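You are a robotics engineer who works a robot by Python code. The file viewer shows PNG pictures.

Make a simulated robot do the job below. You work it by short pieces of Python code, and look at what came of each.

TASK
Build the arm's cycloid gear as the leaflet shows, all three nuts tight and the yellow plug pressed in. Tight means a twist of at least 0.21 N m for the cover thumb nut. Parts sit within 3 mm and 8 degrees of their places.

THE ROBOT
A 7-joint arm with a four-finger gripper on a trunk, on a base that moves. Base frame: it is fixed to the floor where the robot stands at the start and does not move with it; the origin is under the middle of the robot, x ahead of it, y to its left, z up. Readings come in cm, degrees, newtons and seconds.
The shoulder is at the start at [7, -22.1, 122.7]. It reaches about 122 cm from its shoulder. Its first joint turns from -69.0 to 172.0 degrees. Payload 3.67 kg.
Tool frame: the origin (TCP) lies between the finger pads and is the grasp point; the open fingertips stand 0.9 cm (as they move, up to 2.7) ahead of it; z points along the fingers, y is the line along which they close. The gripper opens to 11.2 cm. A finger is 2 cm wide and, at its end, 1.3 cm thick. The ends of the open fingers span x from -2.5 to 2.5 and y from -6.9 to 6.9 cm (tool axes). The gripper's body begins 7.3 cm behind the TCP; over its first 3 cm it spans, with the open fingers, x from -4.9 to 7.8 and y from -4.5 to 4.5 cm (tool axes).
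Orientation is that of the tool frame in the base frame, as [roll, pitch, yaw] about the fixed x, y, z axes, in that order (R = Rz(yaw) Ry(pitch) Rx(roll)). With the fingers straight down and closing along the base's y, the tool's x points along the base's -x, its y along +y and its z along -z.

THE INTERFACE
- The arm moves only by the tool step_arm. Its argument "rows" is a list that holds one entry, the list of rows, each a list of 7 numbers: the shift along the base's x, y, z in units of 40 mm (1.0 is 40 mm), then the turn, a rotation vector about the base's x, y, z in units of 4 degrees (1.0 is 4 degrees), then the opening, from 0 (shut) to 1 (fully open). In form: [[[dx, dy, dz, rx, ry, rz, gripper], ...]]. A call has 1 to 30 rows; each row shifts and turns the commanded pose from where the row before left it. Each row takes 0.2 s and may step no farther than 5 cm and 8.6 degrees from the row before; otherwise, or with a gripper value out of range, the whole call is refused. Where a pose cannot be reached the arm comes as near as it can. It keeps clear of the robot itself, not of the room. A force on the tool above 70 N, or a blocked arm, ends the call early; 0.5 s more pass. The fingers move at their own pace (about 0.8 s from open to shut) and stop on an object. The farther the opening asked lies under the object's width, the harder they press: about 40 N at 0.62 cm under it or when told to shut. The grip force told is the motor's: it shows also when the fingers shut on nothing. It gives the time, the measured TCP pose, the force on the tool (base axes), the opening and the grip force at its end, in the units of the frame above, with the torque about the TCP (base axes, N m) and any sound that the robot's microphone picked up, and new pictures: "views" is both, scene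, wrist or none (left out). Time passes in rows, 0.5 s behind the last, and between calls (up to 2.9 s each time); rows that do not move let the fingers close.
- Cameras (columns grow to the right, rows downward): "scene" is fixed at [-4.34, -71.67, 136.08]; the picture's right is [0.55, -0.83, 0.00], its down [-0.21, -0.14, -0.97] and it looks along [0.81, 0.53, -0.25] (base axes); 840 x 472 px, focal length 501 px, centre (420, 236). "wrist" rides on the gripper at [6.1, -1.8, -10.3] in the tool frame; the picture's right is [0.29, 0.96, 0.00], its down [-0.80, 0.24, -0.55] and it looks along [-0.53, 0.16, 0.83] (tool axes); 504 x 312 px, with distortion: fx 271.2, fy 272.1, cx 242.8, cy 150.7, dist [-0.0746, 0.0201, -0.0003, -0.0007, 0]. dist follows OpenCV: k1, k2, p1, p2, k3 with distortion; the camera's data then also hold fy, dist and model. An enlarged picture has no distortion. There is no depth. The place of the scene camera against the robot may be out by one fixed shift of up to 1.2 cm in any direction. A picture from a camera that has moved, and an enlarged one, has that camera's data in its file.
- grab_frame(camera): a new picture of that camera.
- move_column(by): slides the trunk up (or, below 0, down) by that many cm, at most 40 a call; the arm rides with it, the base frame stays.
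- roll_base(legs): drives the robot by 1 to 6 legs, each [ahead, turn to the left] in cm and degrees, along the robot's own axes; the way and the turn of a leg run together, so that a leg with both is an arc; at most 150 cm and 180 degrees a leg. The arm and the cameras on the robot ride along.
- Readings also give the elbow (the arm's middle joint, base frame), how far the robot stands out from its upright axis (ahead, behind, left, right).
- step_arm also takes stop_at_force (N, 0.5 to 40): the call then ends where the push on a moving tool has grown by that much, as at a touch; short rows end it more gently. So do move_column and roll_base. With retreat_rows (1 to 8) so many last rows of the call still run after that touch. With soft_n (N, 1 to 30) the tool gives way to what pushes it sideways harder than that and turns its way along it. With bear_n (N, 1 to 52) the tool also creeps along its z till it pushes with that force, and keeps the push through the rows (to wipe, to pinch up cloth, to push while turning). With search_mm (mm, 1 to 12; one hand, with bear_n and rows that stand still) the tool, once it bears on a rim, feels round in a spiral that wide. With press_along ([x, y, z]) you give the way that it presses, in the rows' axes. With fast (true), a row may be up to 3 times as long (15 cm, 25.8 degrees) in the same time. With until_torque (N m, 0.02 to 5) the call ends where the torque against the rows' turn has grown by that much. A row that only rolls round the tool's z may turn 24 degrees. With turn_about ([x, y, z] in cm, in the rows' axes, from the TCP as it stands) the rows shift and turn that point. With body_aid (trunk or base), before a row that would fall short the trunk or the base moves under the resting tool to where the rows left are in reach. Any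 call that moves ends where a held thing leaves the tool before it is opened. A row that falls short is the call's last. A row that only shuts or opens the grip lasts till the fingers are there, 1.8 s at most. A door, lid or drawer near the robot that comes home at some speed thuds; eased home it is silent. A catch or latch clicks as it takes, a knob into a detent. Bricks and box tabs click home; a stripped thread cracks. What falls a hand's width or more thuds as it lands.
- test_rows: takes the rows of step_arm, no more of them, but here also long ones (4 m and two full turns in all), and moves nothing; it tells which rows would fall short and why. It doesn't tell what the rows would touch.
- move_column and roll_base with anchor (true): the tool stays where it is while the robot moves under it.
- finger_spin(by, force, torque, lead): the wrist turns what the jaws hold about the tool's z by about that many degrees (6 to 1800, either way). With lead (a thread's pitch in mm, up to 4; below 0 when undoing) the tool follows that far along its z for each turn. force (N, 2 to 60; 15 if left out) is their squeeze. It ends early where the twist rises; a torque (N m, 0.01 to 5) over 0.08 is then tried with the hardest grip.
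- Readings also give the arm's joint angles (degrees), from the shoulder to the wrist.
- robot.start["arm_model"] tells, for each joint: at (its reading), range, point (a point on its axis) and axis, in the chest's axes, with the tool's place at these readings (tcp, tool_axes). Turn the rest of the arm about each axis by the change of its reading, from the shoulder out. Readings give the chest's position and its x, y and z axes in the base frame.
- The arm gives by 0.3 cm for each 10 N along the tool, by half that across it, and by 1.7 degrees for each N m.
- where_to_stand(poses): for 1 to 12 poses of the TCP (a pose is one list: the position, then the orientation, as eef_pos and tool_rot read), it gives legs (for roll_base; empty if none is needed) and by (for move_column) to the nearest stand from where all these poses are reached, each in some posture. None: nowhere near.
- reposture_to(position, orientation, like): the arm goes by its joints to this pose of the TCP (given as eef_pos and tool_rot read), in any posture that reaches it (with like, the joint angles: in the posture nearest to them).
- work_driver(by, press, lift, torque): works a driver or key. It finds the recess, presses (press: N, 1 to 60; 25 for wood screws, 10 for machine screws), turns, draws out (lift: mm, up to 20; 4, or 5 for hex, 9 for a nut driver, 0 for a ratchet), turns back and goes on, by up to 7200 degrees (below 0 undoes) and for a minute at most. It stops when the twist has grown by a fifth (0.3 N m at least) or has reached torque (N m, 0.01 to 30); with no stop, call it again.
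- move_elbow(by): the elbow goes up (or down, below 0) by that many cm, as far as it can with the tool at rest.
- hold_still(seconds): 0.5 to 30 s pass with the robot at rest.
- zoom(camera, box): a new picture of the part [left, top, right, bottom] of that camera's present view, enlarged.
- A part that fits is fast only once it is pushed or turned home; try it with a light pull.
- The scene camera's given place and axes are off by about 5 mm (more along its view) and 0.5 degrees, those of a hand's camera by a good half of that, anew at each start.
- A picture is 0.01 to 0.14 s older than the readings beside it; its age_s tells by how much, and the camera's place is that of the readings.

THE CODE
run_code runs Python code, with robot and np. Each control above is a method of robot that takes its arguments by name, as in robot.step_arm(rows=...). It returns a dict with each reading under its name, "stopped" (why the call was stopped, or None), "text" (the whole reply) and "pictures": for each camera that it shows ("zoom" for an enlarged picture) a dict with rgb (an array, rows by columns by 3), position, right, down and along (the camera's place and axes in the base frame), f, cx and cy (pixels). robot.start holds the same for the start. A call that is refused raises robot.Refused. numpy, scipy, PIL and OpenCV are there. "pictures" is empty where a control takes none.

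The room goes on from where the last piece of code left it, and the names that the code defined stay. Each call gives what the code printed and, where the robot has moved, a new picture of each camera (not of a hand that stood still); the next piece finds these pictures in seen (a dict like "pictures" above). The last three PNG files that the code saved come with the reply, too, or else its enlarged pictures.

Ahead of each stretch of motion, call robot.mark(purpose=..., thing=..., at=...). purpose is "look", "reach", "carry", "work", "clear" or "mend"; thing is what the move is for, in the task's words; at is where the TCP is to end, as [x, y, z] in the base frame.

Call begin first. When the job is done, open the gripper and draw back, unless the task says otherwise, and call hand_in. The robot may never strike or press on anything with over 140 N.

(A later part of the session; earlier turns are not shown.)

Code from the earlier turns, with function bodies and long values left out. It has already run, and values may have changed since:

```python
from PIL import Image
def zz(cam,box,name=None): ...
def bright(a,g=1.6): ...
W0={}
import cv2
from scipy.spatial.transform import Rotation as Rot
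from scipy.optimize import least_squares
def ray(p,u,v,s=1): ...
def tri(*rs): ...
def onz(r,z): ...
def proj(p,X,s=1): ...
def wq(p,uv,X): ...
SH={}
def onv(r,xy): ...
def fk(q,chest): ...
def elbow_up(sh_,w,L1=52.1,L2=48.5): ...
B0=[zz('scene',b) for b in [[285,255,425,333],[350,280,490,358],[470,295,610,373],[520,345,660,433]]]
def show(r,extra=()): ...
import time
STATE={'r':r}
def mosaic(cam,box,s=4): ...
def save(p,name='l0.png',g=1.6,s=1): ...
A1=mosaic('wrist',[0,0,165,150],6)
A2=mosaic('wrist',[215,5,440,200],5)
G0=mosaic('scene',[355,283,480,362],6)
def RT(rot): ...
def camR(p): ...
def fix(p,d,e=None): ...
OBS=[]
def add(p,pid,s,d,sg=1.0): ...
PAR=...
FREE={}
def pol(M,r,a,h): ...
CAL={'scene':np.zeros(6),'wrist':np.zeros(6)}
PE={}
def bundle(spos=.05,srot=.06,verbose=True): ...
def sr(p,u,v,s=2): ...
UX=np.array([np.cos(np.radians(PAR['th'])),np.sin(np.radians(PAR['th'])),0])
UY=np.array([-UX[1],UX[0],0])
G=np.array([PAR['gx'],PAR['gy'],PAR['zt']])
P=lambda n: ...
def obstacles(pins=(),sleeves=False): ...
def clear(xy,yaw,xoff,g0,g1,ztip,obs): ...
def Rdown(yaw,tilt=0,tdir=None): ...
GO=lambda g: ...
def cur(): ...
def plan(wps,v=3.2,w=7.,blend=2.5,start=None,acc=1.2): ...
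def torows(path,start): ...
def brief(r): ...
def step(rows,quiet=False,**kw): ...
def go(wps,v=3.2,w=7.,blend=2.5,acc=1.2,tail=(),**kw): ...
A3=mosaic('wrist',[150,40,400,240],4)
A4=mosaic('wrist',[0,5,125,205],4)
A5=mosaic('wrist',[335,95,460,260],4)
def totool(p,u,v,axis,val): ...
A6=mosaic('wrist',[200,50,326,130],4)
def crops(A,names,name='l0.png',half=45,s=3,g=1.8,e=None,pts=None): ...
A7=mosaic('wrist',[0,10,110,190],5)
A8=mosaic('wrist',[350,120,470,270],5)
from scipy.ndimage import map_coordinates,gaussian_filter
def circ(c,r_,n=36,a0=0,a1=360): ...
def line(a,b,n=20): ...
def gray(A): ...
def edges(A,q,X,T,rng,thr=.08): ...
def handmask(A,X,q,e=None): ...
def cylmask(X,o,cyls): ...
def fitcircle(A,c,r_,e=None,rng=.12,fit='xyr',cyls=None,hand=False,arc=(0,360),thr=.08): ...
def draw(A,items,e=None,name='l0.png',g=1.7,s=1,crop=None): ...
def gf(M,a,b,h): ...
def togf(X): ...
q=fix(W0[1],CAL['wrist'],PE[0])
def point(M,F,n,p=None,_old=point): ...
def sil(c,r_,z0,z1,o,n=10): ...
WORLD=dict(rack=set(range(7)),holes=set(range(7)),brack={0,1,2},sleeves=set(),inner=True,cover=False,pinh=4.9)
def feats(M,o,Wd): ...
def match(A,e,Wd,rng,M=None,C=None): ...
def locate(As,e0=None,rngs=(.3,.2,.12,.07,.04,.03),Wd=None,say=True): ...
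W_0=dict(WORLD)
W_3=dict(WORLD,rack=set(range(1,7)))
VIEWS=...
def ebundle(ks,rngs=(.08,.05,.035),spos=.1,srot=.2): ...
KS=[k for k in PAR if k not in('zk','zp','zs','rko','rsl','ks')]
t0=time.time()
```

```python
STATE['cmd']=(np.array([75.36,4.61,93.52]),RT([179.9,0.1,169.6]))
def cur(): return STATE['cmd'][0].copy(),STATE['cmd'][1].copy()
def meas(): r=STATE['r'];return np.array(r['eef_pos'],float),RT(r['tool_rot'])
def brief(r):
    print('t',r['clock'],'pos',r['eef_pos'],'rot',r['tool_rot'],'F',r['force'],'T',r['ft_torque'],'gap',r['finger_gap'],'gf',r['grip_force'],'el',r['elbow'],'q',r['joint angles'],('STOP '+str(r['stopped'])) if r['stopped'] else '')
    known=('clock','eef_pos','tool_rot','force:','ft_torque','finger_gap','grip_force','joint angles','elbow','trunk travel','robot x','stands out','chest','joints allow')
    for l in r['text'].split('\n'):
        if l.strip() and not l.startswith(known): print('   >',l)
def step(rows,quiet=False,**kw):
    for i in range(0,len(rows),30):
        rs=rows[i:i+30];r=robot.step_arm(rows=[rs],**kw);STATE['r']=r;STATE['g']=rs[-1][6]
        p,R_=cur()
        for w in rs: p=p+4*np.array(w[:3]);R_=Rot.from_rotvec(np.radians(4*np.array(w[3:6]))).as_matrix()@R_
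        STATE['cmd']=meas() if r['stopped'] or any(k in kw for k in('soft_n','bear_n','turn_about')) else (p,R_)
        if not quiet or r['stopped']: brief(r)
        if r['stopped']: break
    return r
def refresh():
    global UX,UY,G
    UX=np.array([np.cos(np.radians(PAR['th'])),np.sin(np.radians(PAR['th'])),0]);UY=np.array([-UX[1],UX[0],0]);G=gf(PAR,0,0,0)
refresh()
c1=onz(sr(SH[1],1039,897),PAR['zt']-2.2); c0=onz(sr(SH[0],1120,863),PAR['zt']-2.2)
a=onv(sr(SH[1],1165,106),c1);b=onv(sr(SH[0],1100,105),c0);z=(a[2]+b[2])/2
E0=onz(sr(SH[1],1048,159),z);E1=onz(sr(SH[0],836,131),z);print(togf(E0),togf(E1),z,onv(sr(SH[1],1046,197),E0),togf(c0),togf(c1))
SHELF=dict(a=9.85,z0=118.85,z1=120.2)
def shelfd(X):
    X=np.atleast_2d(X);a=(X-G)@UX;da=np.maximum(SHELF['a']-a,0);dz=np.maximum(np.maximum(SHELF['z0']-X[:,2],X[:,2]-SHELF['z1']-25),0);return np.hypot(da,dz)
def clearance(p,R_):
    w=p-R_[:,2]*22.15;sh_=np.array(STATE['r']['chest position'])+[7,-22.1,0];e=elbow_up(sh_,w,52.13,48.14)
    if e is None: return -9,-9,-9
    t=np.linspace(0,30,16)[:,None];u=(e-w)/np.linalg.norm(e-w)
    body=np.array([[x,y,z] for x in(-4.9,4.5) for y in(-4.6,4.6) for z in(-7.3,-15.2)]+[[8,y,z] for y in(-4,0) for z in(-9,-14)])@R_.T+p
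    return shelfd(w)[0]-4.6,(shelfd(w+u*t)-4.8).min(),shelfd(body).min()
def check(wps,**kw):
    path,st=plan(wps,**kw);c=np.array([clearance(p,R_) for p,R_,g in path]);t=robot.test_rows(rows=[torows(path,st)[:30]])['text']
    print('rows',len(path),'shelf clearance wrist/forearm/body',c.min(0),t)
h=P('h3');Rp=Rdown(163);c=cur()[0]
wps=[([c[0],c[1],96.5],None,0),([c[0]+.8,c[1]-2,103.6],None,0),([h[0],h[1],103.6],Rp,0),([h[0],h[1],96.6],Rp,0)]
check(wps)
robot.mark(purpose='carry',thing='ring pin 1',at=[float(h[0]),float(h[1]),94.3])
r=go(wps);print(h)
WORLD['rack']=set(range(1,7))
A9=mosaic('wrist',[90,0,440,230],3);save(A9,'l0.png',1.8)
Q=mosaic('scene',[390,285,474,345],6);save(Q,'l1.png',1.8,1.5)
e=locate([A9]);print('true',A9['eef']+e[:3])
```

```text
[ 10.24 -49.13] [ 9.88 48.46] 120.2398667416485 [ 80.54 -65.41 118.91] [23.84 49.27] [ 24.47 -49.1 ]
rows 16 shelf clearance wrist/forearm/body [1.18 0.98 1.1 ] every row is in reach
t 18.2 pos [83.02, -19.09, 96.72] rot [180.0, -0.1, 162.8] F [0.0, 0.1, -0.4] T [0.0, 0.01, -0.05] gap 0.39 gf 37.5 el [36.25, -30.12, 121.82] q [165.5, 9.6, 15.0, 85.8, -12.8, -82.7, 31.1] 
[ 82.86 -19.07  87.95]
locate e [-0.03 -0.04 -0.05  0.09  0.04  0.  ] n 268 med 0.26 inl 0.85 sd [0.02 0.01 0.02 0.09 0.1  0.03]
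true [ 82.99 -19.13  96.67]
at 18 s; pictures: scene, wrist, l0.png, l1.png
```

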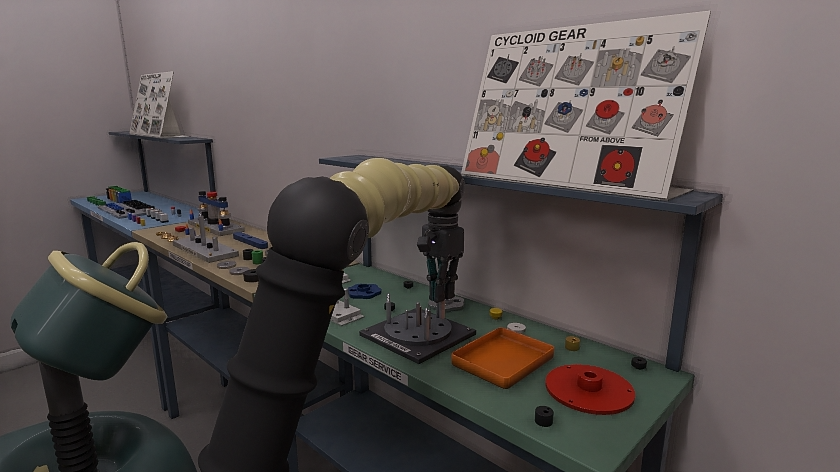

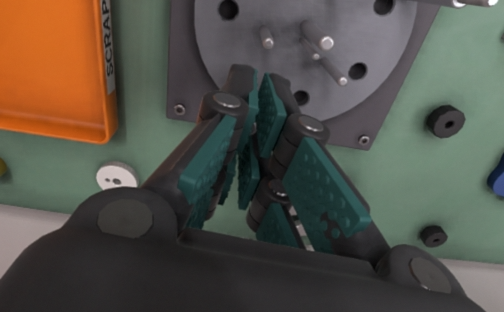

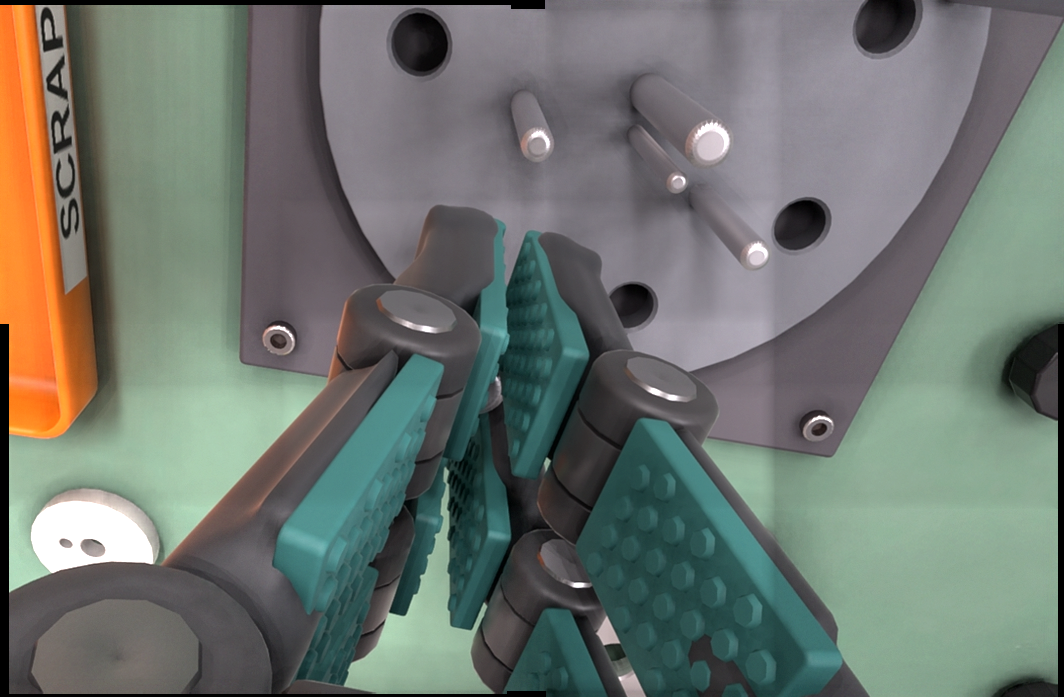

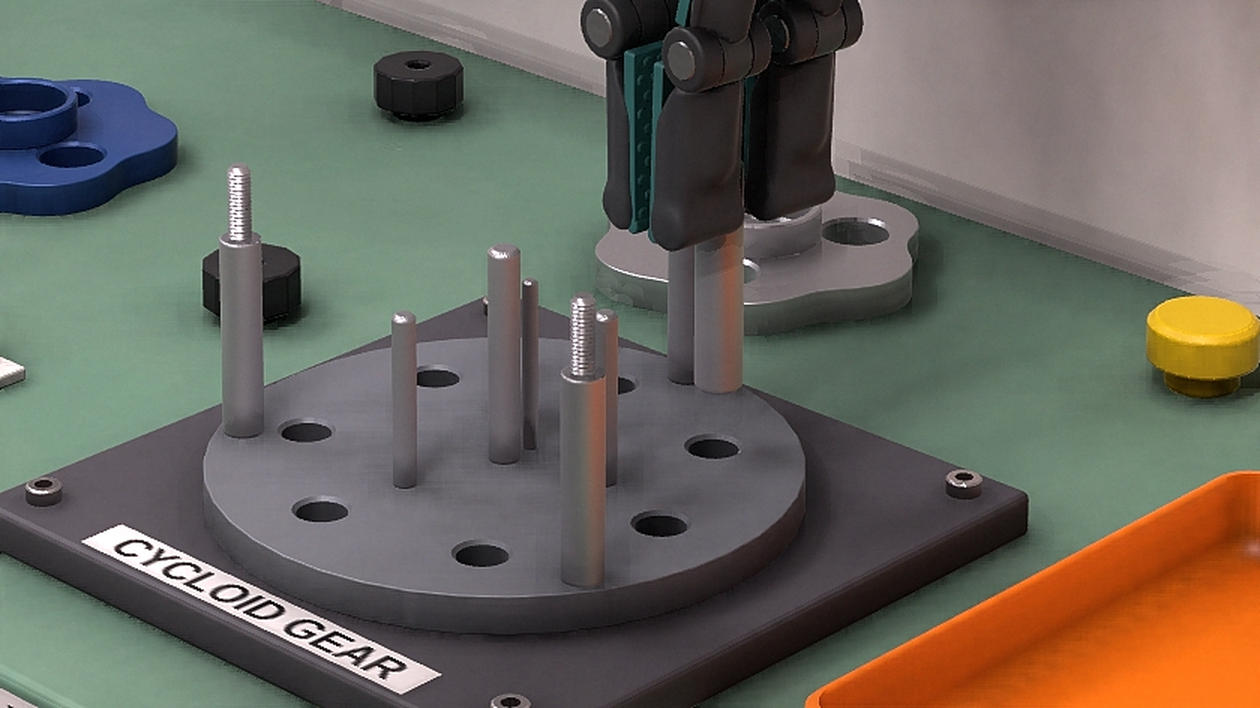

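```python
def truepose(A,e): return A['eef']+e[:3],Rot.from_rotvec(np.radians(e[3:])).as_matrix()@RT(A['rot'])
VIEWS.append((A9,4,dict(WORLD)));PE[4]=e
tp,tR=truepose(A9,e);print(Rot.from_matrix(tR).as_euler('xyz',degrees=True))
def rodfit(Q,top,bot,r_,say=True):
    """lateral offset (cm, picture's right) of a rod's silhouettes from the expected axis, at several heights"""
    q=fix(Q,CAL['scene']);out=[]
    d=bot-q['position'];d[2]=0;d/=np.linalg.norm(d);lat=np.array([d[1],-d[0],0])
    for t in np.linspace(.1,.9,5):
        c=top+(bot-top)*t;X=np.array([c-lat*r_,c+lat*r_]);m,n,ok=edges(Q,q,X,np.array([[0,0,1.]]*2),.22,.05)
        uv=proj(q,X);k=2*r_/(uv[1,0]-uv[0,0]);out.append(np.where(ok,(m[:,0]-uv[:,0])*k,np.nan))
    if say: print('lat',lat,'offsets',np.array(out).T)
    return np.array(out),lat
rodfit(Q,tp+tR[:,2]*3.2,tp+tR[:,2]*7.2,.6)
draw(Q,[circ(tp+tR[:,2]*7.33-[0,0,-.16],.6,16)[0],circ(tp+tR[:,2]*7.33,.44,16)[0],circ(P('h3'),.72,16)[0]],s=5,crop=(420,200,540,320),name='l0.png');
```

```text
[179.93  -0.17 162.8 ]
lat [ 0.51 -0.86  0.  ] offsets [[-0.03 -0.02 -0.01 -0.01  0.  ]
 [-0.   -0.01  0.01 -0.   -0.01]]
at 18 s; pictures: l0.png
```

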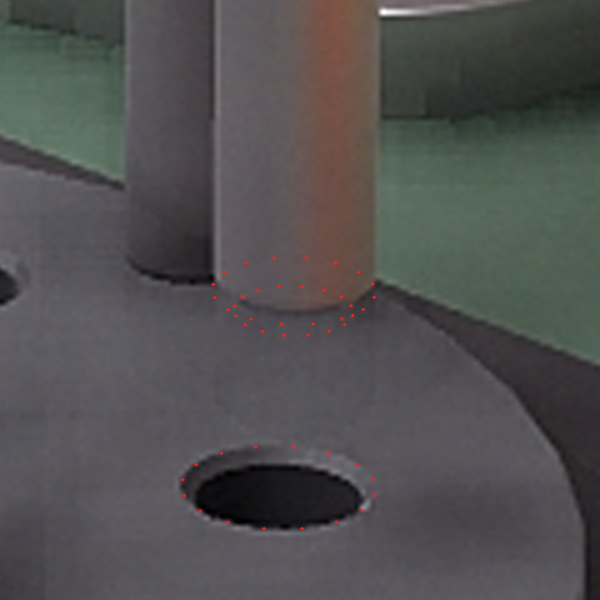

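```python
c,Rc=cur();h=P('h3');d=np.r_[(h-(tp+tR[:,2]*7.1))[:2],0];dz=c[2]-tp[2];print(d)
wps=[(c+d-[0,0,.9],None,0),(np.r_[(c+d)[:2],93.9+dz],None,0)]
r=go(wps,v=.5,blend=.3,acc=.6,stop_at_force=6)
Q=mosaic('scene',[390,285,474,345],6);save(Q,'l1.png',1.8,1.2)
```

```text
[-0.11  0.05  0.  ]
t 20.3 pos [82.88, -18.96, 94.37] rot [-179.9, -0.1, 163.0] F [-0.4, 0.2, 2.0] T [-0.03, 0.01, -0.01] gap 0.39 gf 37.3 el [35.84, -29.91, 121.59] q [165.4, 9.7, 14.6, 88.6, -12.9, -79.8, 31.4] STOP stopped in row 7: the force on the tool changed by as much as was asked; the commanded pose now lies on the row's line, as far along as the tool got
   > stopped in row 7: the force on the tool changed by as much as was asked; the commanded pose now lies on the row's line, as far along as the tool got
at 20 s; pictures: scene, wrist, l1.png
```

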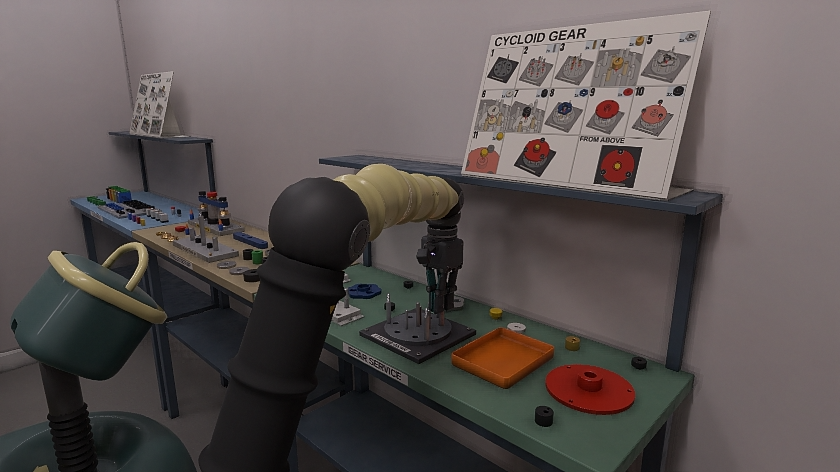

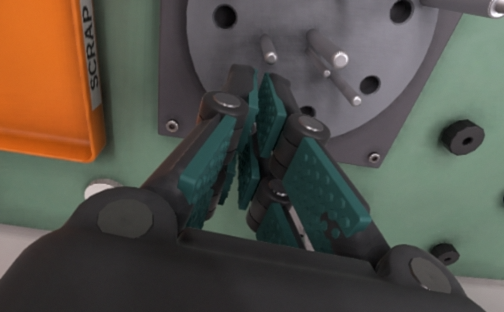

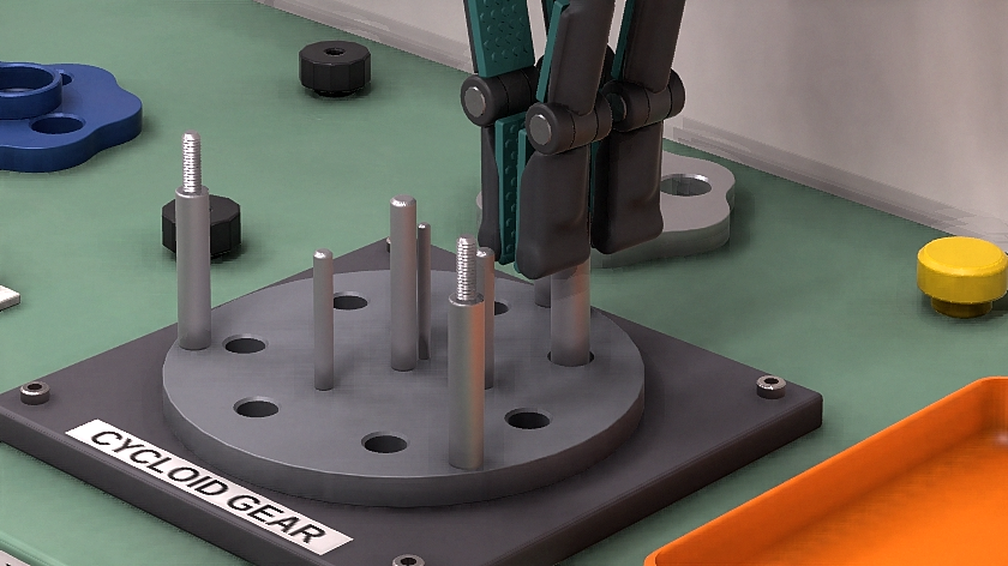

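```python
def ex(yaw): return np.array([np.cos(np.radians(yaw)),np.sin(np.radians(yaw)),0])
def V(xy,z): return np.array([xy[0],xy[1],z])
STATE['cmd']=(V(c+d,94.32+dz),Rc)
WORLD['holes']=set(range(7))-{3};WORLD['pinh']=5.0
for yaw in (85,90,95,100,105):
    print(yaw,clear(P('h2')[:2],yaw,-1.9,1.1,1.5,91.6,obstacles(['h3'])),end=' ')
for yaw in (112,116,120,124,128):
    print(yaw,clear(P('h0')[:2],yaw,1.85,1.1,1.5,91.6,obstacles(['h1','h6'])),end=' ')
print()
c=cur()[0]
robot.mark(purpose='clear',thing='ring pin 1',at=[float(c[0]),float(c[1]),98.8])
r=step([[0,0,0,0,0,0,GO(1.2)]],quiet=True)
YR=180+PAR['th'];p=P('p1')+ex(YR)*1.9
robot.mark(purpose='reach',thing='ring pin 2',at=[float(p[0]),float(p[1]),93.5])
wps=[(V(c,96.5),None,GO(1.2)),(V(c+[-.4,.8,0],99.6),None,GO(1.4)),(V(p,98.6),Rdown(YR),GO(2.2)),(V(p,93.5),None,GO(2.2))]
check(wps);r=go(wps);print(p)
A=mosaic('wrist',[100,10,440,190],3);e=locate([A]);tp,tR=truepose(A,e);print('true',tp,'pin in tool',tR.T@(P('p1')-tp))
save(A,'l0.png',1.5)
Q=mosaic('scene',[390,285,474,345],6);save(Q,'l1.png',1.8,1)
```

```text
85 (0.21, 'tB') 90 (0.33, 'tB') 95 (0.45, 'o1') 100 (0.43, 'o1') 105 (0.2, 'o1') 112 (-0.08, 'o1') 116 (0.04, 'o1') 120 (0.16, 'o1') 124 (0.18, 'c') 128 (0.05, 'c') 
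rows 16 shelf clearance wrist/forearm/body [1.37 1.17 4.61] every row is in reach
t 25.1 pos [74.51, 9.28, 93.49] rot [-179.7, -0.3, 169.1] F [0.0, -0.4, 0.1] T [-0.01, -0.02, -0.02] gap 2.08 gf 0.1 el [38.58, -22.11, 121.47] q [162.1, 2.4, 41.3, 89.3, -13.7, -79.2, 52.9] 
[74.35  9.11 92.19]
locate e [ 0.    0.03  0.1  -0.32 -0.01 -0.01] n 36 med 0.18 inl 1.0 sd [0.03 0.06 0.03 0.29 0.28 0.15]
true [74.51  9.31 93.59] pin in tool [-1.78 -0.19  1.39]
at 25 s; pictures: scene, wrist, l0.png, l1.png
```

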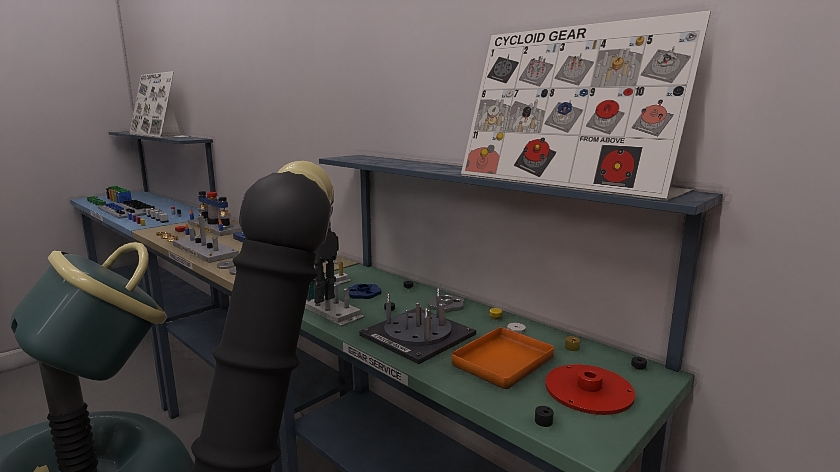

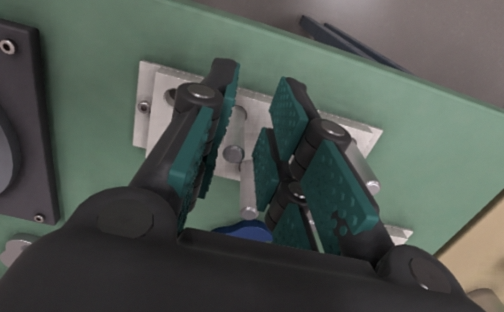

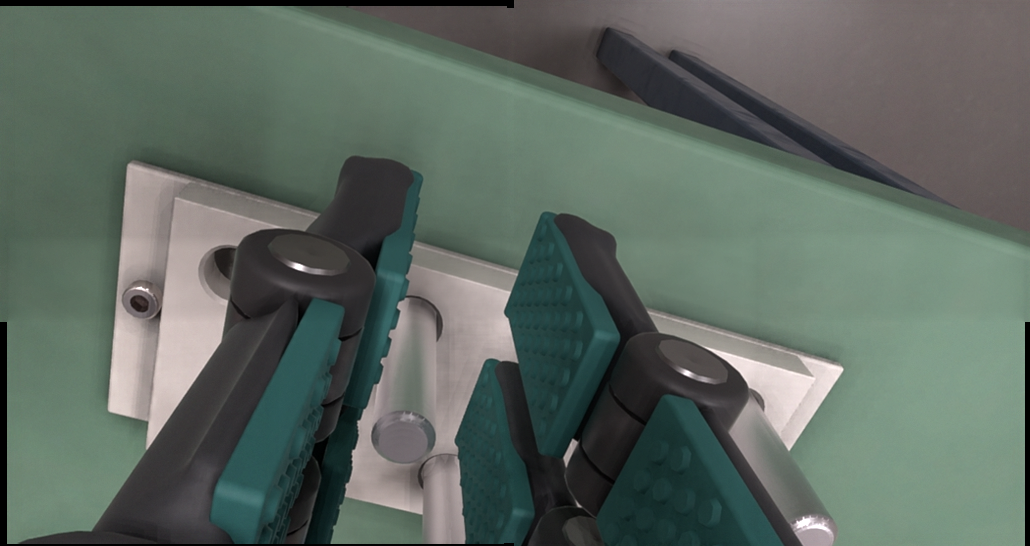

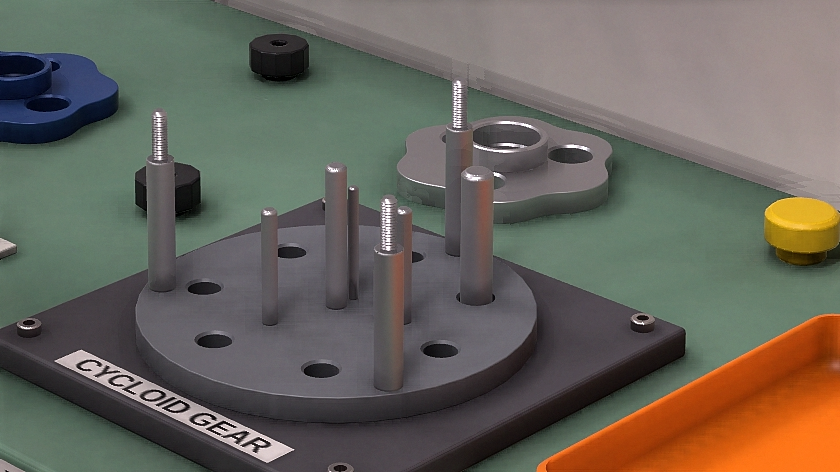

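```python
Ab=mosaic('wrist',[0,15,100,235],3);e=locate([A,Ab]);tp,tR=truepose(A,e);print('true',tp,'pin in tool',tR.T@(P('p1')-tp))
x,n,m=fitcircle(A,P('p1'),.435,e,.15,'xy');print(x,n,m,tR.T@(x[:3]-tp))
pt=tR.T@(x[:3]-tp);d=tR@np.array([pt[0]+1.9,pt[1],0]);print(d)
c=cur()[0]
r=go([(c+V(d,0),None,GO(1.7))],tail=[0.0])
A=mosaic('wrist',[100,10,440,190],3);Ab=mosaic('wrist',[0,15,100,235],3)
WORLD['rack']=set(range(2,7));e=locate([A,Ab]);tp,tR=truepose(A,e);print('true',tp,Rot.from_matrix(tR).as_euler('xyz',degrees=True),'pin in tool',tR.T@(P('p1')-tp))
x,n,m=fitcircle(A,P('p1'),.435,e,.15,'xy',hand=False);print(x,n,m,tR.T@(x[:3]-tp))
draw(A,[circ(x[:3],.435,16)[0]],e,s=2,crop=(280,130,640,540));
```

```text
locate e [ 0.02 -0.03  0.07 -0.02  0.02  0.04] n 114 med 0.55 inl 0.96 sd [0.02 0.02 0.01 0.07 0.1  0.06]
true [74.53  9.25 93.56] pin in tool [-1.76 -0.15  1.36]
[76.26  8.79 92.19  0.43] 55 0.32 [-1.8  -0.12  1.36]
[-0.12 -0.1   0.  ]
t 25.8 pos [74.46, 9.22, 93.53] rot [-180.0, 0.0, 169.5] F [0.3, -0.1, -0.5] T [0.01, 0.01, 0.03] gap 1.19 gf 39.6 el [38.23, -22.42, 121.31] q [162.3, 2.6, 41.3, 89.6, -13.8, -78.8, 52.6] 
locate e [-0.09  0.19 -0.05 -0.16 -0.67 -0.03] n 121 med 0.4 inl 0.85 sd [0.02 0.01 0.01 0.07 0.1  0.06]
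true [74.37  9.41 93.48] [-179.96    0.69  169.47] pin in tool [-1.92 -0.3   1.31]
[76.23  8.87 92.19  0.43] 52 0.28 [-1.91 -0.19  1.31]
at 26 s; pictures: scene, wrist, l0.png
```

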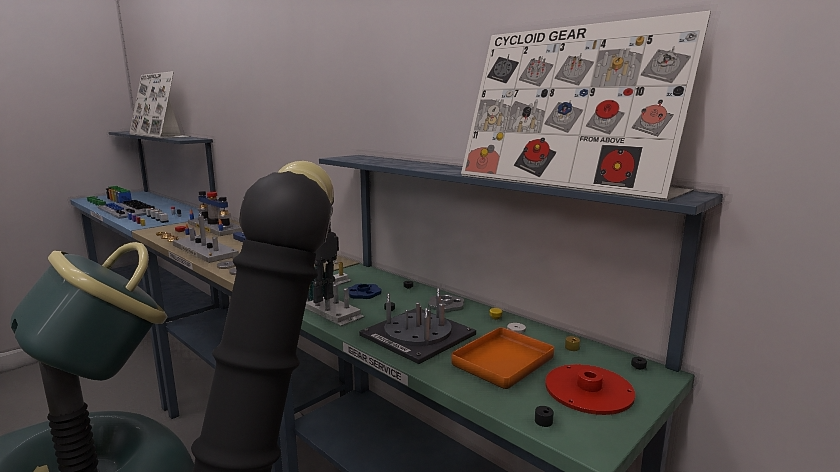

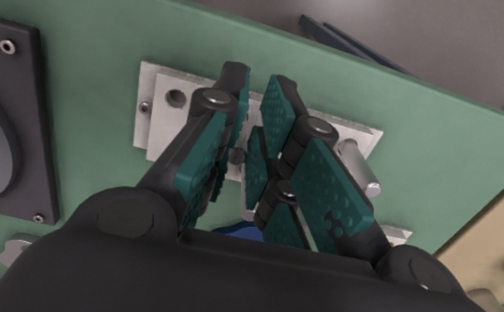

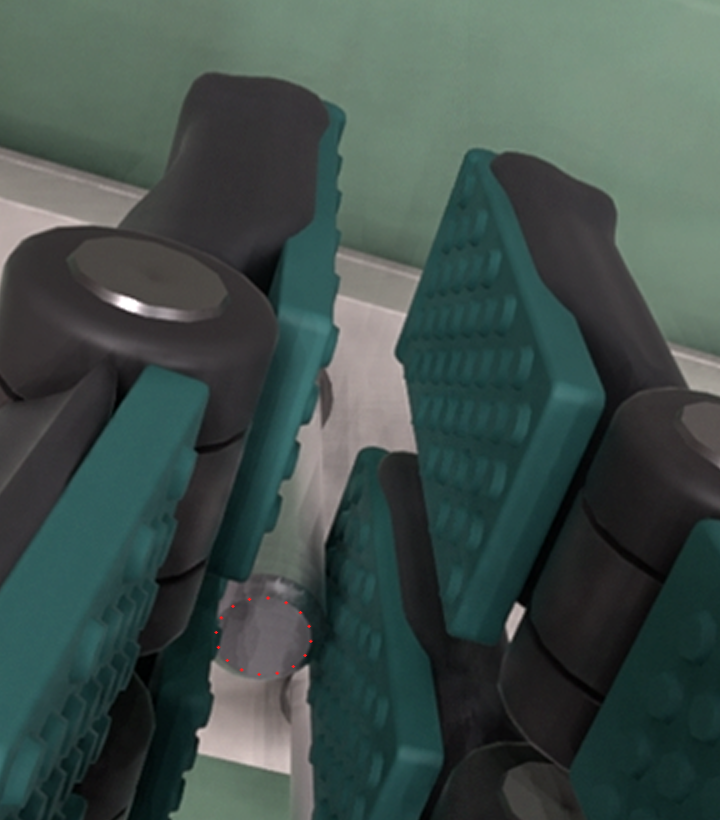

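```python
for nm,B in [('W0',W0[0]),('A1',A1),('A2',A2),('A3',A3),('A4',A4),('A5',A5),('A6',A6),('A7',A7),('A8',A8),('A9',A9),('A',A),('Ab',Ab)]:
    R_=RT(B['rot']);print(nm,R_.T@(B['position']-B['eef']),Rot.from_matrix(R_.T@camR(B)).as_euler('xyz',degrees=True),B['position'])
```

```text
W0 [  6.2   -1.84 -10.41] [-33.61   0.11  73.28] [ 57.46   0.81 128.28]
A1 [  5.95  -1.7  -10.37] [-33.59   0.1   73.33] [ 70.5    0.83 118.29]
A2 [  5.95  -1.7  -10.37] [-33.59   0.1   73.33] [ 70.5    0.83 118.29]
A3 [  6.16  -1.74 -10.47] [-33.68   0.07  73.34] [ 69.32   4.17 106.94]
A4 [  6.16  -1.74 -10.47] [-33.68   0.07  73.34] [ 69.32   4.17 106.94]
A5 [  6.16  -1.74 -10.47] [-33.68   0.07  73.34] [ 69.32   4.17 106.94]
A6 [  5.94  -1.65 -10.38] [-33.63   0.06  73.19] [ 69.21   3.94 103.95]
A7 [  5.94  -1.65 -10.38] [-33.63   0.06  73.19] [ 69.21   3.94 103.95]
A8 [  5.94  -1.65 -10.38] [-33.63   0.06  73.19] [ 69.21   3.94 103.95]
A9 [  6.02  -1.68 -10.55] [-33.63  -0.03  73.09] [ 76.79 -18.92 107.28]
A [  6.04  -1.9  -10.35] [-33.74  -0.07  73.23] [ 68.17   8.45 103.88]
Ab [  6.04  -1.9  -10.35] [-33.74  -0.07  73.23] [ 68.17   8.45 103.88]
at 26 s; pictures: none, as the robot has not moved
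```

```python
R1=RT(A1['rot']);M0=(R1.T@(A1['position']-A1['eef']),R1.T@camR(A1))
def tie(B):
    if B['cam']=='wrist':
        B.setdefault('eef_read',B['eef']);B.setdefault('rot_read',B['rot'])
        R_=camR(B)@M0[1].T;B['rot']=Rot.from_matrix(R_).as_euler('xyz',degrees=True);B['eef']=B['position']-R_@M0[0]
    return B
_mosaic=mosaic
def mosaic(cam,box,s=4): return tie(_mosaic(cam,box,s))
for B in [*W0.values(),A1,A2,A3,A4,A5,A6,A7,A8,A9,A,Ab]: tie(B)
PAR.update(rsa=-5.55,rsb=16.52,rsc=33.55,hrs=-1.4,be=-13.5,hbe=-2.2)
q=fix(A2,CAL['wrist'],PE[1]);print(togf(onz(ray(q,137,213),86.55)),togf(onz(ray(q,707,522),86.55)))
_feats=feats
def feats(M,o,Wd):
    X,T,nm,cy=_feats(M,o,Wd);F=[circ(gf(M,M['rsa'],M[k],M['hrs']),M['rk'],20) for k in('rsb','rsc')]
    X2=np.concatenate([f[0] for f in F]);return np.r_[X,X2],np.r_[T,np.concatenate([f[1] for f in F])],np.r_[nm,['rs']*len(X2)],cy
PAR['rsa'],PAR['rsb']=togf(onz(ray(q,137,213),86.55));PAR['rsc']=togf(onz(ray(q,707,522),86.55))[1]
e=locate([A,Ab],rngs=(.15,.1,.07,.04,.03));PE[5]=e
draw(Ab,[feats(PAR,Ab['position'],WORLD)[0]],e,name='l1.png');draw(A,[feats(PAR,Ab['position'],WORLD)[0]],e,name='l0.png');
```

```text
[-5.79 16.56] [-5.79 33.54]
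locate e [-0.12  0.01  0.16  0.07 -0.03  0.33] n 96 med 0.8 inl 0.57 sd [0.03 0.03 0.02 0.1  0.14 0.08]
at 26 s; pictures: l1.png, l0.png
```

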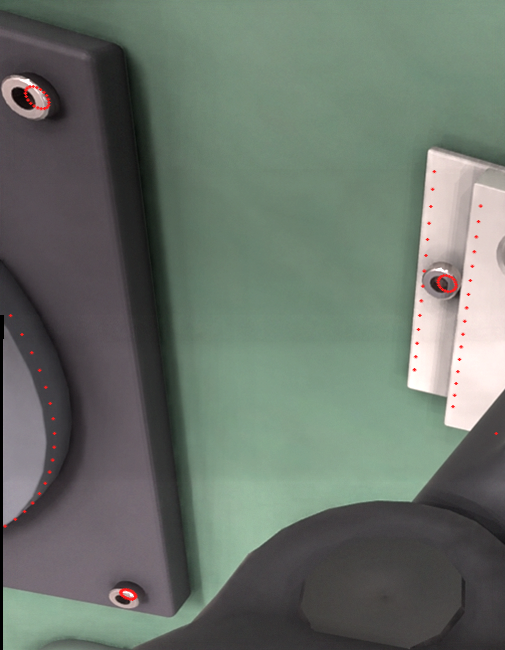

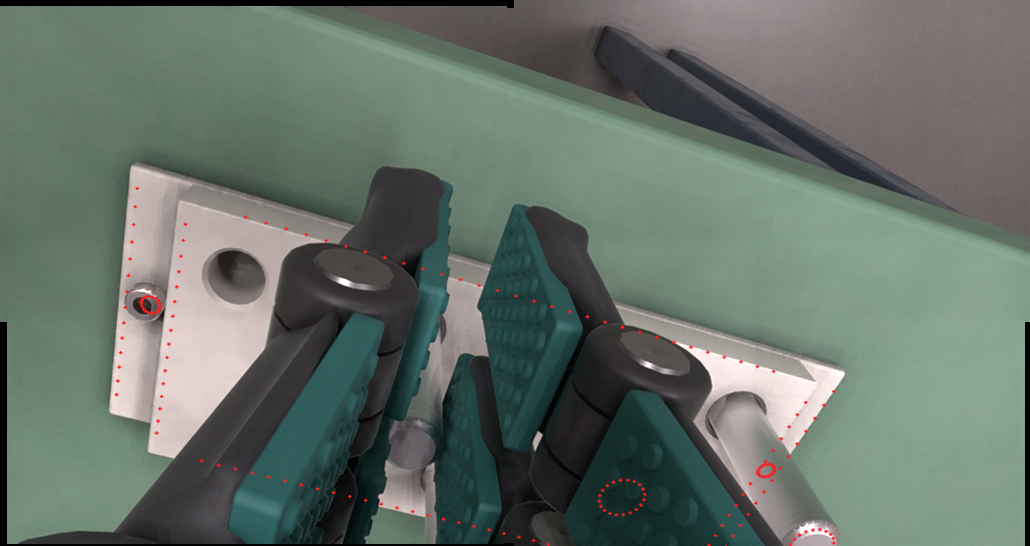

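```python
def locate(As,Wd=None,say=True,usecmd=True,n=10):
    Wd=Wd or WORLD;B=As[0];RB=RT(B['rot'])
    cands=[np.zeros(6),np.r_[B['eef_read']-B['eef'],np.degrees(Rot.from_matrix(RT(B['rot_read'])@RB.T).as_rotvec())]]
    if usecmd: cands.append(np.r_[cur()[0]-B['eef'],np.degrees(Rot.from_matrix(cur()[1]@RB.T).as_rotvec())])
    e0=np.mean(cands,0);rs=np.random.RandomState(0);X,T,nm,cy=feats(PAR,fix(B,CAL['wrist'],e0)['position'],Wd)
    vis=[]
    for A in As:
        q=fix(A,CAL['wrist'],e0);uv=proj(q,X);h,w=A['rgb'].shape[:2]
        vis.append(np.where((uv[:,0]>0)&(uv[:,0]<w)&(uv[:,1]>0)&(uv[:,1]<h)&((X-q['position'])@q['along']>3)&~cylmask(X,q['position'],cy)&~handmask(A,X,q,e0))[0])
    As,vis=zip(*[(A,v) for A,v in zip(As,vis) if len(v)])
    best=None
    for k in range(n):
        e=e0+(rs.randn(6)*[.1,.1,.1,.05,.05,.05] if k else 0)
        for rg in((.2,.12,.07,.04,.03) if k%2==0 else(.12,.07,.04,.03)):
            ms=[]
            for A,v in zip(As,vis):
                m,nn,ok=edges(A,fix(A,CAL['wrist'],e),X[v],T[v],rg,.05)
                if rg>=.1: ok&=nm[v]!='ho'
                ms.append((X[v][ok],m[ok],nn[ok]))
            def res(e): return np.concatenate([((proj(fix(A,CAL['wrist'],e),Xk)-m)*nn).sum(1)*1100/A['f'] for A,(Xk,m,nn) in zip(As,ms)]+[(1+rg*20)*(e-e0)/[.12,.12,.12,.2,.2,.2]])
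            s=least_squares(res,e,loss='cauchy',f_scale=max(1.,rg*12),max_nfev=8);e=s.x
        f=s.fun[:-6];score=np.exp(-f*f/1.5).sum()
        if best is None or score>best[0]: best=(score,e,f,s.jac)
    score,e,f,J=best;tp,tR=truepose(B,e)
    if say: print('locate',tp,Rot.from_matrix(tR).as_euler('xyz',degrees=True),'minus cmd',tp-cur()[0],'score %d/%d'%(score,sum(map(len,vis))),'med',np.median(np.abs(f)).round(2),'sd',(np.sqrt(np.diag(np.linalg.inv(J.T@J)))*2)[:3])
    return e
e=locate([A,Ab]);PE[5]=e
VIEWS+=[(A,5,dict(WORLD)),(Ab,5,dict(WORLD))]
KS+=['rsa','rsb','rsc','hrs']
ebundle(KS,rngs=(.06,.035),spos=.08,srot=.1);refresh()
e=PE[5];tp,tR=truepose(A,e)
x,n,m=fitcircle(A,P('p1'),.435,e,.15,'xy',hand=False);print(x,n,m,'in tool',tR.T@(x[:3]-tp),'rack hole in tool',tR.T@(P('p1')-[0,0,5.5]-tp))
print(tp,Rot.from_matrix(tR).as_euler('xyz',degrees=True),cur()[0],Rot.from_matrix(cur()[1]).as_euler('xyz',degrees=True))
```

```text
locate [74.35  9.19 93.5 ] [-179.87    0.06  169.57] minus cmd [0.12 0.17 0.  ] score 122/157 med 0.41 sd [0.02 0.01 0.01]
med 0.13769230708021907 [258, 368, 148, 276, 73, 228, 64, 10, 136, 65, 645, 451, 267, 57, 99]
{'gx': 79.467, 'gy': -15.13, 'th': -10.483, 'zt': 87.993, 'Rh': 5.205, 'ph': 12.833, 'Rs': 6.703, 'hs': 7.026, 'ht': 5.109, 'Ro': 2.803, 'po': 45.04, 'ho': 4.421, 'hc': 5.509, 'Rd': 0.9, 'hd': 4.408, 'xa': 2.493, 'xb': 0.477, 'yg': 5.596, 'zf': 0.897, 'rho': 0.719, 'rhi': 0.618, 'dhi': 0.087, 'rk': 0.221, 'rp': 0.446, 'rr': 7.385, 'la': -8.966, 'lb': -7.644, 'lw': 5.506, 'hl': -0.95, 'ra': -8.957, 'rb': -2.043, 'rl': 17.257, 'rm': 32.753, 'hr': -0.622, 'fl': 15.848, 'fm': 34.153, 'hf': -1.851, 'rc': 0.405, 'ro': 0.297, 'rs': 0.519, 'hk': -0.596, 'px0': -7.537, 'py0': 18.685, 'px1': -7.545, 'py1': 22.872, 'px2': -7.521, 'py2':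 27.07, 'px3': -7.517, 'py3': 31.269, 'px4': -3.494, 'py4': 20.804, 'px5': -3.541, 'py5': 24.972, 'px6': -3.525, 'py6': 29.166, 'bx0': 1.758, 'by0': 40.947, 'bx1': 5.959, 'by1': 40.926, 'bx2': 10.123, 'by2': 40.905, 'hp': 4.251, 'hb': 3.156, 'rsa': -5.782, 'rsb': 16.538, 'rsc': 33.478, 'hrs': -1.414}
{'scene': array([-0.19,  0.71, -0.26, -0.21, -0.06,  0.06]), 'wrist': array([-0.26, -0.12, -0.18,  0.03, -0.19, -0.19])}
{0: array([ 0.16, -0.01,  0.05,  0.  ,  0.09, -0.04]), 1: array([ 0.01, -0.04,  0.06, -0.07, -0.03, -0.  ]), 2: array([ 0.02,  0.01, -0.03, -0.01, -0.04,  0.13]), 3: array([-0.13, -0.01, -0.03, -0.02, -0.09, -0.02]), 4: array([-0.01, -0.02, -0.01,  0.06,  0.02,  0.01]), 5: array([-0.01,  0.14, -0.01,  0.  ,  0.04, -0.  ])}
[76.27  8.82 92.24  0.43] 61 0.52 in tool [-1.95  0.01  1.27] rack hole in tool [-1.89 -0.07  6.77]
[74.35  9.16 93.51] [-179.88    0.15  169.6 ] [74.23  9.02 93.5 ] [180.     0.   169.47]
at 26 s; pictures: none, as the robot has not moved
```

```python
HELD=np.array([-1.89,0,7.27])
h=P('h2');Rp=Rdown(97);c=cur()[0];t=h+[0,0,.6]-Rp@HELD
wps=[(V(c,96.5),None,0),(V(c+[.8,-2,0],103.3),None,0),(V(t-UX*.5,103.3),Rdown(97,1.5),0),(t+[0,0,3]-UX*.2,Rdown(97,1),0),(t,Rp,0)]
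check(wps)
robot.mark(purpose='carry',thing='ring pin 2',at=[float(t[0]),float(t[1]),94.4])
r=go(wps)
def look(box=(60,0,440,230),s=3):
    A=mosaic('wrist',list(box),s);e=locate([A]);return (A,e)+truepose(A,e)
A,e,tp,tR=look()
Q=mosaic('scene',[390,285,474,345],6);save(Q,'l1.png',1.8,1.2)
print('bottom minus hole',tp+tR@HELD-h);rodfit(Q,tp+tR@(HELD-[0,0,4]),tp+tR@HELD,.6)
draw(A,[feats(PAR,A['position'],WORLD)[0]],e);
```

```text
rows 19 shelf clearance wrist/forearm/body [0.81 0.61 1.01] every row is in reach
t 29.9 pos [84.63, -12.81, 95.92] rot [179.6, 0.1, 97.2] F [-0.2, -0.2, -0.1] T [0.05, -0.03, -0.02] gap 1.19 gf 39.5 el [37.59, -23.62, 122.03] q [164.1, 2.6, 13.9, 83.9, -6.4, -80.9, 96.4] 
locate [ 84.51 -12.81  95.99] [179.77   0.3   97.26] minus cmd [0.07 0.23 0.13] score 249/340 med 0.26 sd [0.01 0.02 0.02]
bottom minus hole [0.12 0.2  0.74]
lat [ 0.54 -0.84  0.  ] offsets [[0.09 0.04 0.04 0.04 0.04]
 [0.02 0.03 0.05 0.05 0.05]]
at 30 s; pictures: scene, wrist, l1.png, l0.png
```

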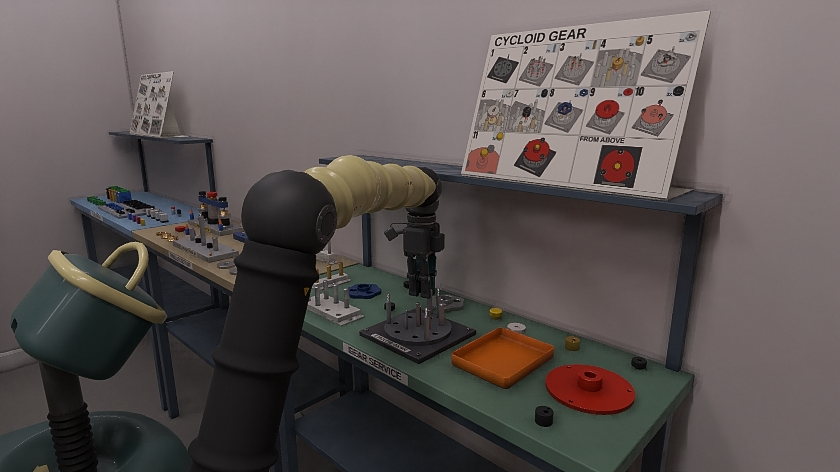

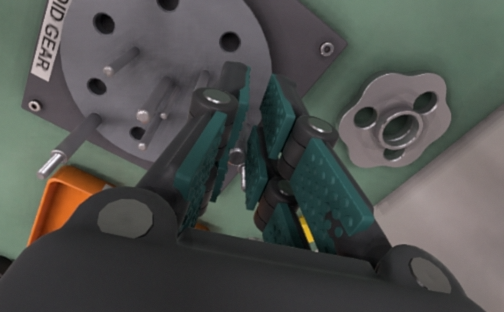

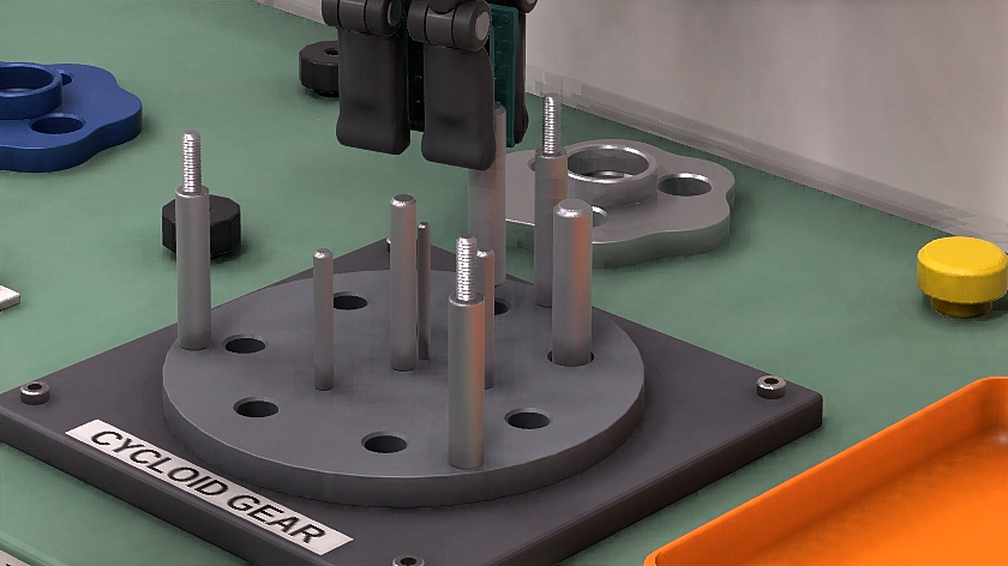

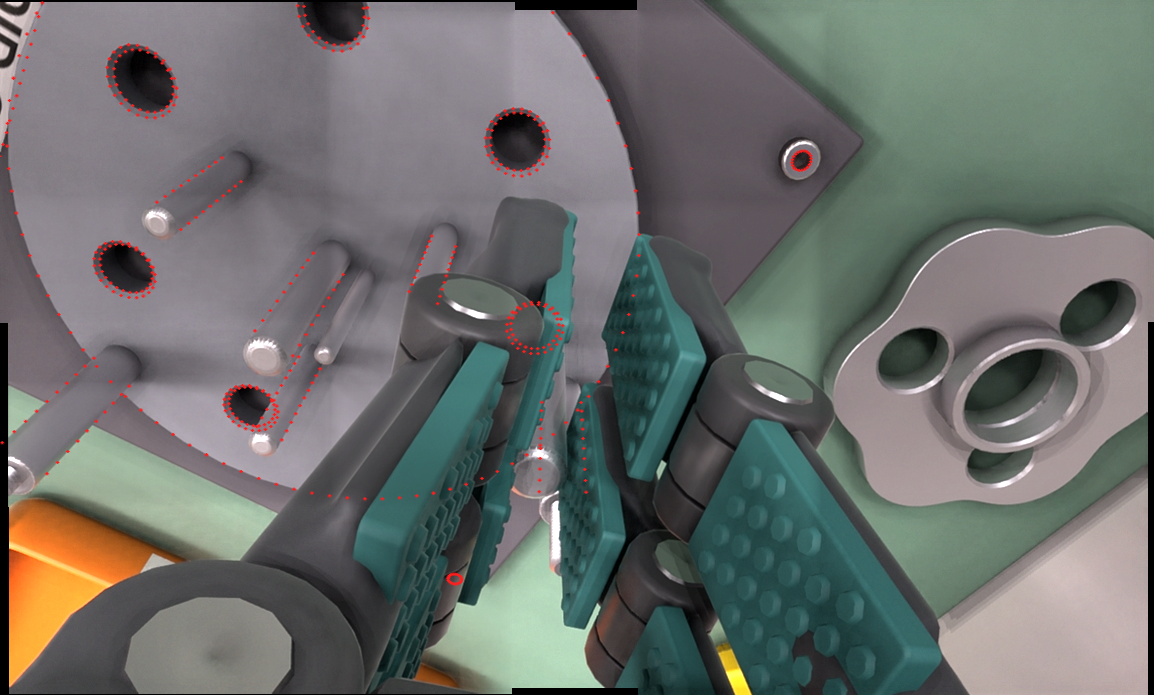

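```python
VIEWS.append((A,6,dict(WORLD)));PE[6]=e
GD1=(mosaic('wrist',[330,60,460,180],5),e)
def insert(d,zend,tp,first=.4,f=6,v=.45,g=None):
    """trim sideways by d while sinking a little, then straight down to the true height zend; stops at a touch"""
    c,Rc=cur();dz=c[2]-tp[2];d=V(d,0)
    r=go([(c+d-[0,0,first],None,g),(V(c+d,zend+dz),None,g)],v=v,blend=.15,acc=.6,stop_at_force=f)
    if r['stopped']: STATE['cmd']=(V(c+d,r['eef_pos'][2]),Rc)
    return r
r=insert(np.array([-.13,-.155]),94.1,tp)
Q=mosaic('scene',[390,285,474,345],6);save(Q,'l1.png',1.8,1.2)
```

```text
t 31.9 pos [84.52, -13.07, 94.32] rot [180.0, -0.3, 96.8] F [0.6, 1.4, 2.0] T [0.05, -0.02, 0.01] gap 1.19 gf 39.5 el [37.78, -23.56, 121.8] q [163.9, 2.6, 13.4, 85.6, -6.1, -79.3, 96.5] STOP stopped in row 6: the force on the tool changed by as much as was asked; the commanded pose now lies on the row's line, as far along as the tool got
   > stopped in row 6: the force on the tool changed by as much as was asked; the commanded pose now lies on the row's line, as far along as the tool got
at 32 s; pictures: scene, wrist, l1.png
```

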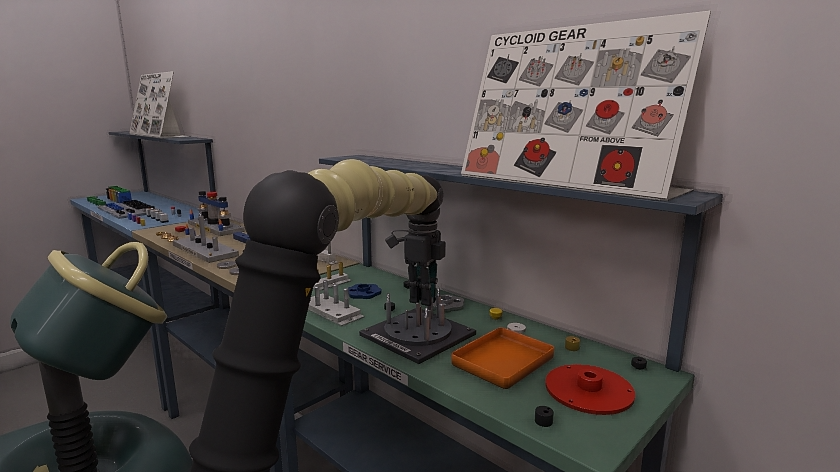

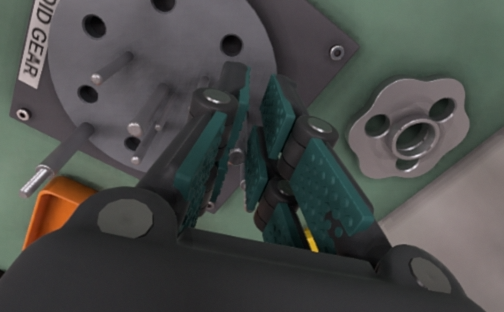

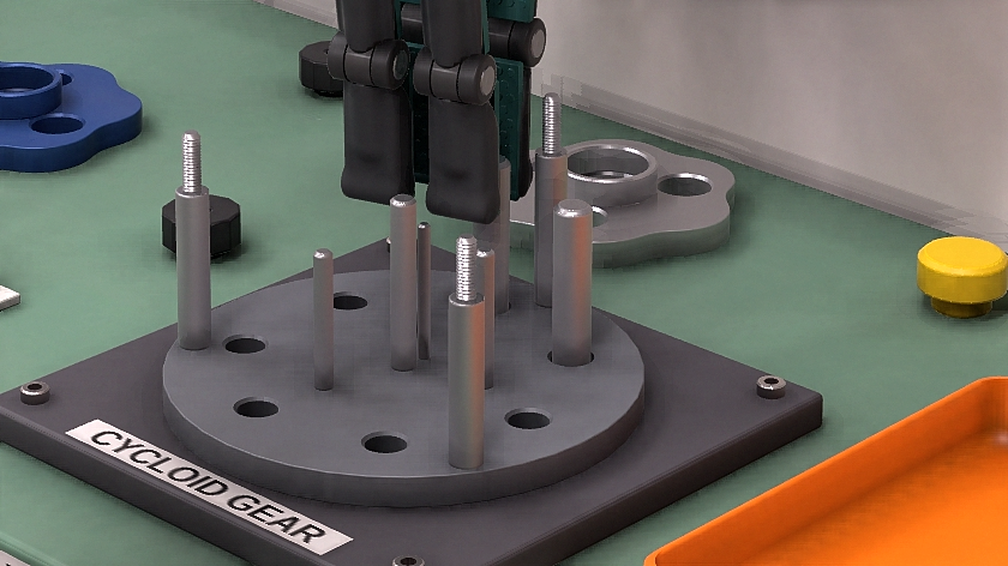

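```python
BIAS=np.array([.1,.17,0.]);STATE['cmd']=(cur()[0]+BIAS,cur()[1])
WORLD['holes']-={2}
c=cur()[0]
robot.mark(purpose='clear',thing='ring pin 2',at=[float(c[0]),float(c[1]),98.8])
r=step([[0,0,0,0,0,0,GO(1.6)]],quiet=True)
YR=180+PAR['th'];p=P('p4')-ex(YR)*1.68
robot.mark(purpose='reach',thing='ring pin 3',at=[float(p[0]),float(p[1]),93.5])
wps=[(V(c,96.6),None,GO(1.6)),(V(c+[-.5,.8,0],99.8),Rdown(100),GO(1.6)),(V(p,98.6),Rdown(YR),GO(2.2)),(V(p,93.5),None,GO(2.2))]
check(wps);r=go(wps)
A,e,tp,tR=look((0,10,460,220));x,n,m=fitcircle(A,P('p4'),.44,e,.15,'xy');print(n,m,'pin in tool',tR.T@(x[:3]-tp),tR.T@(P('p4')-tp))
draw(A,[feats(PAR,A['position'],WORLD)[0]],e,s=.8);
```

```text
rows 17 shelf clearance wrist/forearm/body [0.86 0.66 3.97] every row is in reach
t 36.7 pos [81.65, 5.73, 93.4] rot [180.0, -0.2, 169.7] F [0.1, 0.7, -0.5] T [-0.01, -0.01, -0.01] gap 2.17 gf 0.1 el [43.23, -23.12, 119.49] q [156.8, 3.3, 38.4, 82.6, -16.8, -81.2, 48.2] 
locate [81.46  5.63 93.4 ] [-179.81   -0.19  169.76] minus cmd [-0.01 -0.02 -0.1 ] score 108/175 med 0.42 sd [0.01 0.01 0.01]
66 0.78 pin in tool [1.61 0.05 1.16] [1.68 0.03 1.16]
at 37 s; pictures: scene, wrist, l0.png
```

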